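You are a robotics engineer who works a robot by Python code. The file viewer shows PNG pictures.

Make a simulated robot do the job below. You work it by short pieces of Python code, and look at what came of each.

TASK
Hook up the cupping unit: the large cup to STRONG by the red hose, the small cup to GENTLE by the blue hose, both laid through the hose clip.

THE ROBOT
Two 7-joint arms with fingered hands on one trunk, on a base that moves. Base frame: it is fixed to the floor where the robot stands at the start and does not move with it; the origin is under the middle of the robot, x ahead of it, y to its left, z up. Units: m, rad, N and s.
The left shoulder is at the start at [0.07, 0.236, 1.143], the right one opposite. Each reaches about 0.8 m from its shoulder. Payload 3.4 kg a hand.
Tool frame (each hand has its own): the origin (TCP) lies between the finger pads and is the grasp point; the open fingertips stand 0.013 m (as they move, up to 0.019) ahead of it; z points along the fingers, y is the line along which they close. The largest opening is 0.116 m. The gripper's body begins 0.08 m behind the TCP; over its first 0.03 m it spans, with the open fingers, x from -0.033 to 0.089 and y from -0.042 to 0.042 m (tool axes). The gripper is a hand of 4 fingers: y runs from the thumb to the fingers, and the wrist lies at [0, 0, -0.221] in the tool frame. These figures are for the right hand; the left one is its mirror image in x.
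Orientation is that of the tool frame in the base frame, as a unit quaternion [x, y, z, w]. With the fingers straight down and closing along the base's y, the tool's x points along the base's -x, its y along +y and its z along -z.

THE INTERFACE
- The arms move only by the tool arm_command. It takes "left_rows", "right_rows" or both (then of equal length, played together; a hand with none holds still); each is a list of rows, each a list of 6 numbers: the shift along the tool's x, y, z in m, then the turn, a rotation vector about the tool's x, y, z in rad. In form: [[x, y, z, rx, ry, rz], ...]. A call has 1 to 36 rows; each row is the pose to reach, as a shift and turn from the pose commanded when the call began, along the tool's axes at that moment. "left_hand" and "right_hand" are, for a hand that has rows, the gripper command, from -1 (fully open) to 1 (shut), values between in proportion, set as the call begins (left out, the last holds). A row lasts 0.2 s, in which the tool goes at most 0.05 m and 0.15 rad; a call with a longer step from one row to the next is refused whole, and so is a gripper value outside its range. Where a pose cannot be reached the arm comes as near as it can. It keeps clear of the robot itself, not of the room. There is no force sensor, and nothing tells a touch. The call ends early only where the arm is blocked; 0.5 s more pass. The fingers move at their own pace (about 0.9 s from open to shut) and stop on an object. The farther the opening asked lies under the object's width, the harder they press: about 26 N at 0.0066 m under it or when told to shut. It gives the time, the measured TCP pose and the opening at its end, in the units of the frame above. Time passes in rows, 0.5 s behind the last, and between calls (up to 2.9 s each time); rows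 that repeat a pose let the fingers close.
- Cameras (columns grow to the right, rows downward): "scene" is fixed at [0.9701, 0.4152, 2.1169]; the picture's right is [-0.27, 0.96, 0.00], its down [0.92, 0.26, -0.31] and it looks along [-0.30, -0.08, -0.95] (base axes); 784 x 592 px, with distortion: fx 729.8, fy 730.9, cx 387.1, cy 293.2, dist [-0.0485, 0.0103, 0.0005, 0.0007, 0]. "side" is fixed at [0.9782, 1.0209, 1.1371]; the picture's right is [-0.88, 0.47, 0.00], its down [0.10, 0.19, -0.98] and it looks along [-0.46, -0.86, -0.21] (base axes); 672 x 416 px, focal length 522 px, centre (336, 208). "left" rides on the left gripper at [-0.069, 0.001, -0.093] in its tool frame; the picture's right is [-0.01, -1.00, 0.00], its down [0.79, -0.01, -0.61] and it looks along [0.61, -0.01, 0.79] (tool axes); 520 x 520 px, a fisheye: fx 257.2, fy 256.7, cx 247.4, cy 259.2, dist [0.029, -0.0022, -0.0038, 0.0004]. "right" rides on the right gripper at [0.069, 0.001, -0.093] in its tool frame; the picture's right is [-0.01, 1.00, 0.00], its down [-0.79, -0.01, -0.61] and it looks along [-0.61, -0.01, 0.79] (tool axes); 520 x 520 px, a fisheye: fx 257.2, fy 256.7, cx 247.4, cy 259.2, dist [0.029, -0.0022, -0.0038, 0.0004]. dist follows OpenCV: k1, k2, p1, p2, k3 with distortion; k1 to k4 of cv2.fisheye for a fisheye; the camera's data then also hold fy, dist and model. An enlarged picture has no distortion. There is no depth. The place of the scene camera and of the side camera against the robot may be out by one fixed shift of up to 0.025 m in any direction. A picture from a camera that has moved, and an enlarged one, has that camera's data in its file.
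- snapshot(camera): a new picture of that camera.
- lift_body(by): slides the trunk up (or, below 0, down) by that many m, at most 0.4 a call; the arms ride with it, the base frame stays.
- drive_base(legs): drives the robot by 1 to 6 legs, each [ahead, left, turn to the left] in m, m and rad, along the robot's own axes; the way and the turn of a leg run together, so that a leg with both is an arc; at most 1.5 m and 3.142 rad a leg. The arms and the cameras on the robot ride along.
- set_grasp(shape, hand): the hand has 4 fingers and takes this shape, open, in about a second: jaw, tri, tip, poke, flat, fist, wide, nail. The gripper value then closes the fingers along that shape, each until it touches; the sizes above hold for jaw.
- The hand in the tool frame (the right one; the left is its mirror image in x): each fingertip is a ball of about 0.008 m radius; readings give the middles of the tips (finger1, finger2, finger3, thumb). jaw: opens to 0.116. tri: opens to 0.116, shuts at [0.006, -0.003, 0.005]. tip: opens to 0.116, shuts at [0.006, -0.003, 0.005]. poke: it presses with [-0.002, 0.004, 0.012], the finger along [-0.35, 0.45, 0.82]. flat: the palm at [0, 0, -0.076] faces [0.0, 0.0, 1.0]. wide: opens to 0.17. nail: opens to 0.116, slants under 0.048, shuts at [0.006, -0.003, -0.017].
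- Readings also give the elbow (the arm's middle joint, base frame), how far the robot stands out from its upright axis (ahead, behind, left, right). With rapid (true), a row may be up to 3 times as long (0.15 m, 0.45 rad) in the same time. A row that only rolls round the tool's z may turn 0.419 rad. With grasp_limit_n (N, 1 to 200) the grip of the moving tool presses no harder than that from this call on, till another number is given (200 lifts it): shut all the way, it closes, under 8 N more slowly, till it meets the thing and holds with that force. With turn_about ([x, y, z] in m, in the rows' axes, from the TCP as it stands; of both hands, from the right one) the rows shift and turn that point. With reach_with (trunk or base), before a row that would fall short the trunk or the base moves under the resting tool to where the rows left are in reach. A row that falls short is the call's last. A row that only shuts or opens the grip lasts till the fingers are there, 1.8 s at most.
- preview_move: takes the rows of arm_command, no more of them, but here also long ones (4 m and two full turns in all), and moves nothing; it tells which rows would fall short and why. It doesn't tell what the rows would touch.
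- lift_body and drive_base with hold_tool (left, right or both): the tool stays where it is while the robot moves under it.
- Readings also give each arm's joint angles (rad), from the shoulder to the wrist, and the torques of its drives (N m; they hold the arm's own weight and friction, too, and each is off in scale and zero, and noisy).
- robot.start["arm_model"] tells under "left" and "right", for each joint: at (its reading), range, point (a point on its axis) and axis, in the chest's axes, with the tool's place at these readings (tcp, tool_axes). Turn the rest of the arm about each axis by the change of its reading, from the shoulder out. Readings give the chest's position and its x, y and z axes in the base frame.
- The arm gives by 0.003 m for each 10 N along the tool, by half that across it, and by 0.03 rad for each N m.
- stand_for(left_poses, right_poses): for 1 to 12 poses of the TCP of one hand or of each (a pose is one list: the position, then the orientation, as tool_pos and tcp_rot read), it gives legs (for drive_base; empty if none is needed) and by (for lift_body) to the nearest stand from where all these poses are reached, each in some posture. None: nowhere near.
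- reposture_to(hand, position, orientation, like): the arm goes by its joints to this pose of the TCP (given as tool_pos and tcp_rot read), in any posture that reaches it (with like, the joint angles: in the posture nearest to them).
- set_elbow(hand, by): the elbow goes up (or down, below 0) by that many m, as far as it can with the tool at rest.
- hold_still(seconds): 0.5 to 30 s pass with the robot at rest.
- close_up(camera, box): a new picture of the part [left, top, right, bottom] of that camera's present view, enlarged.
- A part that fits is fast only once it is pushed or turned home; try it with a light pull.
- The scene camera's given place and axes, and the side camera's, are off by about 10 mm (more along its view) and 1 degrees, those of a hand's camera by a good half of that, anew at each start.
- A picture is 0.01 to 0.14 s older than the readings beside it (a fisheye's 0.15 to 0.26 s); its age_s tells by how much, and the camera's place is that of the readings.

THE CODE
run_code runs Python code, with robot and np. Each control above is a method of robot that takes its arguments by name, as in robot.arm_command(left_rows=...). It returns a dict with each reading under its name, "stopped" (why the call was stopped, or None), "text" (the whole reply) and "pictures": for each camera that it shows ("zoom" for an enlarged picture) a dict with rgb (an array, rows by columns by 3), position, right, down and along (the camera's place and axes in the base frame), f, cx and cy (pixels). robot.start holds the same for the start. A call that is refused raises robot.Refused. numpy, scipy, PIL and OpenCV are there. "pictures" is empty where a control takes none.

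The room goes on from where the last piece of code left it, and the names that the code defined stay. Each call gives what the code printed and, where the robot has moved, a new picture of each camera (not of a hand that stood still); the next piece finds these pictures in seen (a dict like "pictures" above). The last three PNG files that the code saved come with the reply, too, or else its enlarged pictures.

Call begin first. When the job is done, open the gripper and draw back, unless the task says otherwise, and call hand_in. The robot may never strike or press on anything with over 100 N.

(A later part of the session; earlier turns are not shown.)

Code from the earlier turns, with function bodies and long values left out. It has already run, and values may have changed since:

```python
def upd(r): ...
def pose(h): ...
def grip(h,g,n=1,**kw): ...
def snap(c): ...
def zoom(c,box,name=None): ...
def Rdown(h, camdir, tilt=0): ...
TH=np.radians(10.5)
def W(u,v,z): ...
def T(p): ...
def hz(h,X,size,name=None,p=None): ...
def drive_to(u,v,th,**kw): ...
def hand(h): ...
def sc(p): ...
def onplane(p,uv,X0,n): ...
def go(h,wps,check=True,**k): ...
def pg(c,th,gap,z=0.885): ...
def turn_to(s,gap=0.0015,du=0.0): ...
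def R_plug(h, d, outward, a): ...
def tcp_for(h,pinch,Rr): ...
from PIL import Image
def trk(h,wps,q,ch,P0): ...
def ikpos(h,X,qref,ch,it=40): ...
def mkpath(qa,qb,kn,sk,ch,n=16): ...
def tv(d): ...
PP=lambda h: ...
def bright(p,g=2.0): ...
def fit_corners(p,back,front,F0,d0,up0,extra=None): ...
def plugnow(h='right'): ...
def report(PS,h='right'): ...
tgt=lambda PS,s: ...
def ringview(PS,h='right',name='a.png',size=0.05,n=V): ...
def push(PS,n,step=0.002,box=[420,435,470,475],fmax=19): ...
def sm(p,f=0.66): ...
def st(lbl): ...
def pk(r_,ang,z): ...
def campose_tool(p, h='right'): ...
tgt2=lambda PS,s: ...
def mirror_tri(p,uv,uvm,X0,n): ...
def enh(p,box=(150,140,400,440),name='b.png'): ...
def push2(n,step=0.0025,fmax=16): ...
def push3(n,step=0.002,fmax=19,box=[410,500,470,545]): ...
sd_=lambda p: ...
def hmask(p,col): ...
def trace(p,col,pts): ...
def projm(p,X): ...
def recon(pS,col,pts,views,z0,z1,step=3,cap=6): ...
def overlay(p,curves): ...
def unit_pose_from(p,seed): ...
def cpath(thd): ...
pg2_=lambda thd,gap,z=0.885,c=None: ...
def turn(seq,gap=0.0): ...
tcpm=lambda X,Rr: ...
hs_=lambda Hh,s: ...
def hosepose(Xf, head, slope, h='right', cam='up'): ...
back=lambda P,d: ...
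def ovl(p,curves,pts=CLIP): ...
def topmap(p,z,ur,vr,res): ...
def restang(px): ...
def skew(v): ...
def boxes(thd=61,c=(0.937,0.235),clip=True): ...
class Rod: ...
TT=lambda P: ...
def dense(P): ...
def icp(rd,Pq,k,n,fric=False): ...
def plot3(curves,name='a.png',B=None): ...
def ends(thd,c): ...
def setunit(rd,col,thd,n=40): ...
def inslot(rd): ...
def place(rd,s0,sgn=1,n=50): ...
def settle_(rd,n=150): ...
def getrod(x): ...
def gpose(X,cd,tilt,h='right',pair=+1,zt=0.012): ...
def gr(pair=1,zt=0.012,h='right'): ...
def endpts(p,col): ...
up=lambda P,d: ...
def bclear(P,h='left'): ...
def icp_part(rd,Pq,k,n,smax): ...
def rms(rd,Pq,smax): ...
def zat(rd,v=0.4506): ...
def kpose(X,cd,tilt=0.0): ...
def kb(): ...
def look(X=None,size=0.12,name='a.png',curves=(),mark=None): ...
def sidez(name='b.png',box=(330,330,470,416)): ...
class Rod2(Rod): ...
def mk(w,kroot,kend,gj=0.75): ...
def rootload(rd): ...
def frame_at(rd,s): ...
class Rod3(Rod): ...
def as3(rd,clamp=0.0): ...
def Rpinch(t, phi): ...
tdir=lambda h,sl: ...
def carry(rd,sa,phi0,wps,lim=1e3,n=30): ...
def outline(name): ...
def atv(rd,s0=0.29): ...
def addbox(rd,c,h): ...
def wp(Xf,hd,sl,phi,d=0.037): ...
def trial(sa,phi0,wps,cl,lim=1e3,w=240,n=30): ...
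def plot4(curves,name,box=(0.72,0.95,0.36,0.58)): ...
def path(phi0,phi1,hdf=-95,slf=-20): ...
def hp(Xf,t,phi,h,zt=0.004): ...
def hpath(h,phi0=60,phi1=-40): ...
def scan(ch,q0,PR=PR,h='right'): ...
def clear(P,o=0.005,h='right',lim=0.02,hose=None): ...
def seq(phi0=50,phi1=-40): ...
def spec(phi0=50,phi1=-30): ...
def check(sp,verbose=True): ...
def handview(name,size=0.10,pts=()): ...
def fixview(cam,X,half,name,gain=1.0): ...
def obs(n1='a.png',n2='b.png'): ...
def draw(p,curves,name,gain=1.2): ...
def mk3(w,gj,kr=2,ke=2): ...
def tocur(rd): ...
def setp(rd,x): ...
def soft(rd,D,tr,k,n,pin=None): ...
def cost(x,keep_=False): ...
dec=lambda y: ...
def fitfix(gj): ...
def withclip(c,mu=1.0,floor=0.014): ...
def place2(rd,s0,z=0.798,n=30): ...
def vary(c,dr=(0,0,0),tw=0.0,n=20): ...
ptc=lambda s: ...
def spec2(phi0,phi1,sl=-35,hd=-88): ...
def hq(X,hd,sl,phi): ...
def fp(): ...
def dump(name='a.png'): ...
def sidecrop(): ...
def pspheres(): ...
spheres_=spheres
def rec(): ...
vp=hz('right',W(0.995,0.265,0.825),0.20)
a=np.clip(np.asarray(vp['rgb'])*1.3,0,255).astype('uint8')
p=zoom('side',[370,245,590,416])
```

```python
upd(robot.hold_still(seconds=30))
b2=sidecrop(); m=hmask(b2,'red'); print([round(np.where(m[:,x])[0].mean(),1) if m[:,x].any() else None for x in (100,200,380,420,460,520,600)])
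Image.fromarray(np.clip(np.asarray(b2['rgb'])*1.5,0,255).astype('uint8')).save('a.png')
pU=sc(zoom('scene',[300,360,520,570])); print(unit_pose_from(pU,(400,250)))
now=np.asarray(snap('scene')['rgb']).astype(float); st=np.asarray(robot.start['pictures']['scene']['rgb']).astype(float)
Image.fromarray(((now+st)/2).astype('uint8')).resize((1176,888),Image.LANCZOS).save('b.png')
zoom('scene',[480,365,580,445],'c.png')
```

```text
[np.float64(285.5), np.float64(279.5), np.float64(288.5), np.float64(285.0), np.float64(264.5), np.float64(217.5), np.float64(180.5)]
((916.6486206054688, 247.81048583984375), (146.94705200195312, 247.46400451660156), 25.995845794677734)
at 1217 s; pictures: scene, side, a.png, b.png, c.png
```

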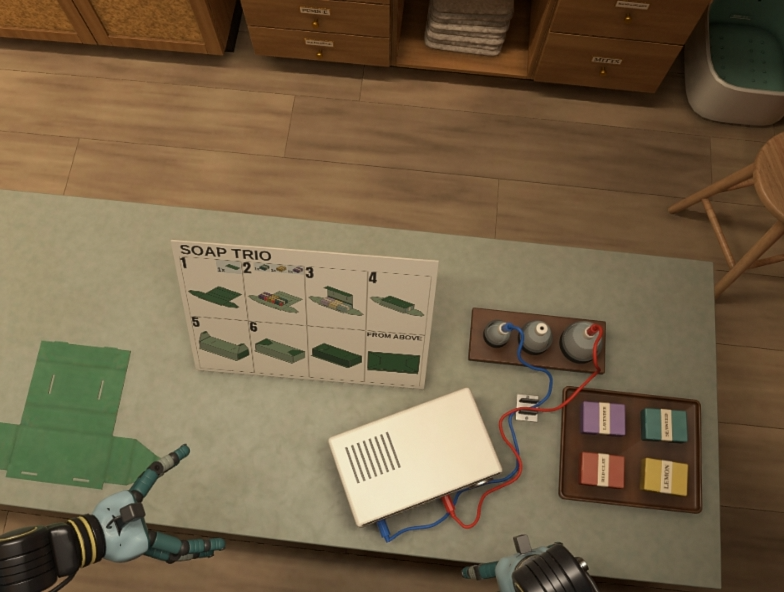

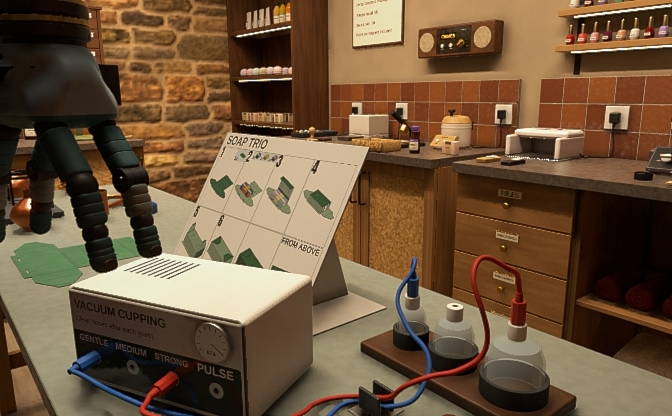

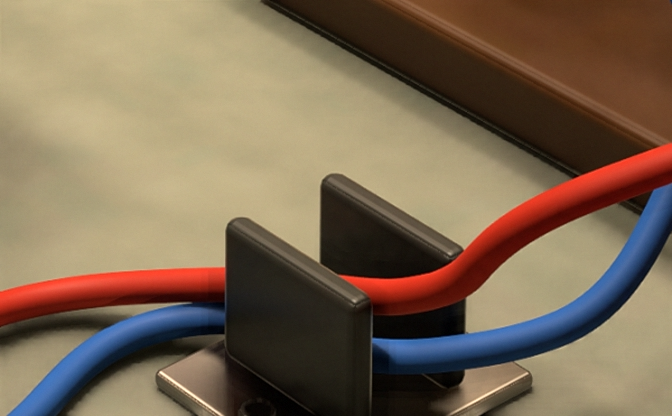

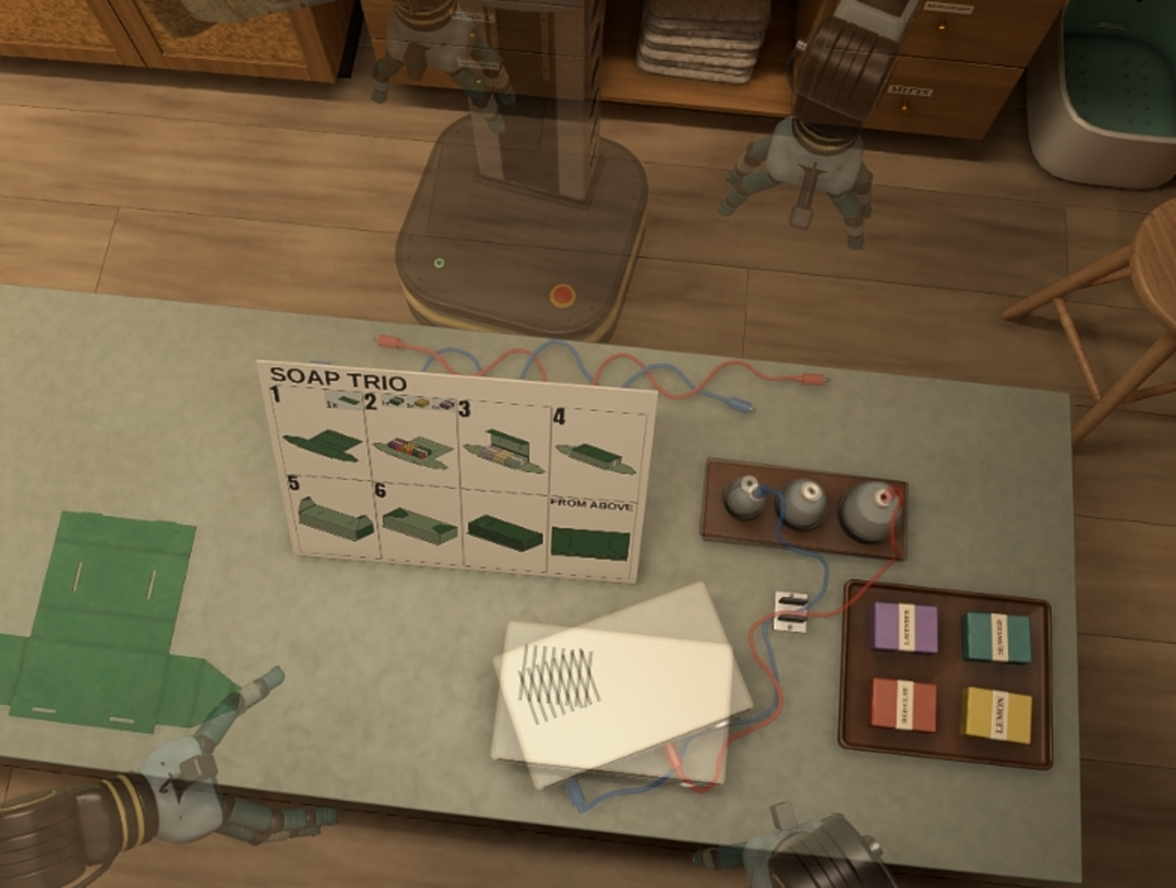

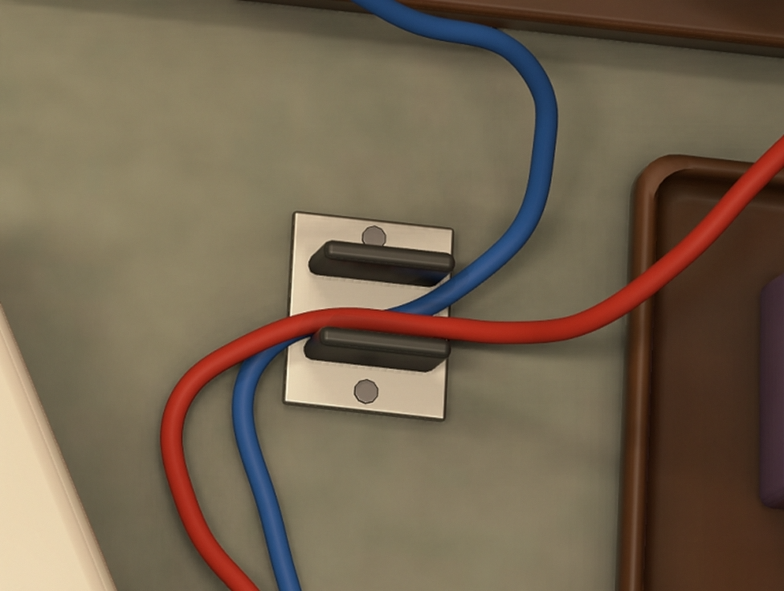

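Request:
hand_in()

```text
Handed in.
```

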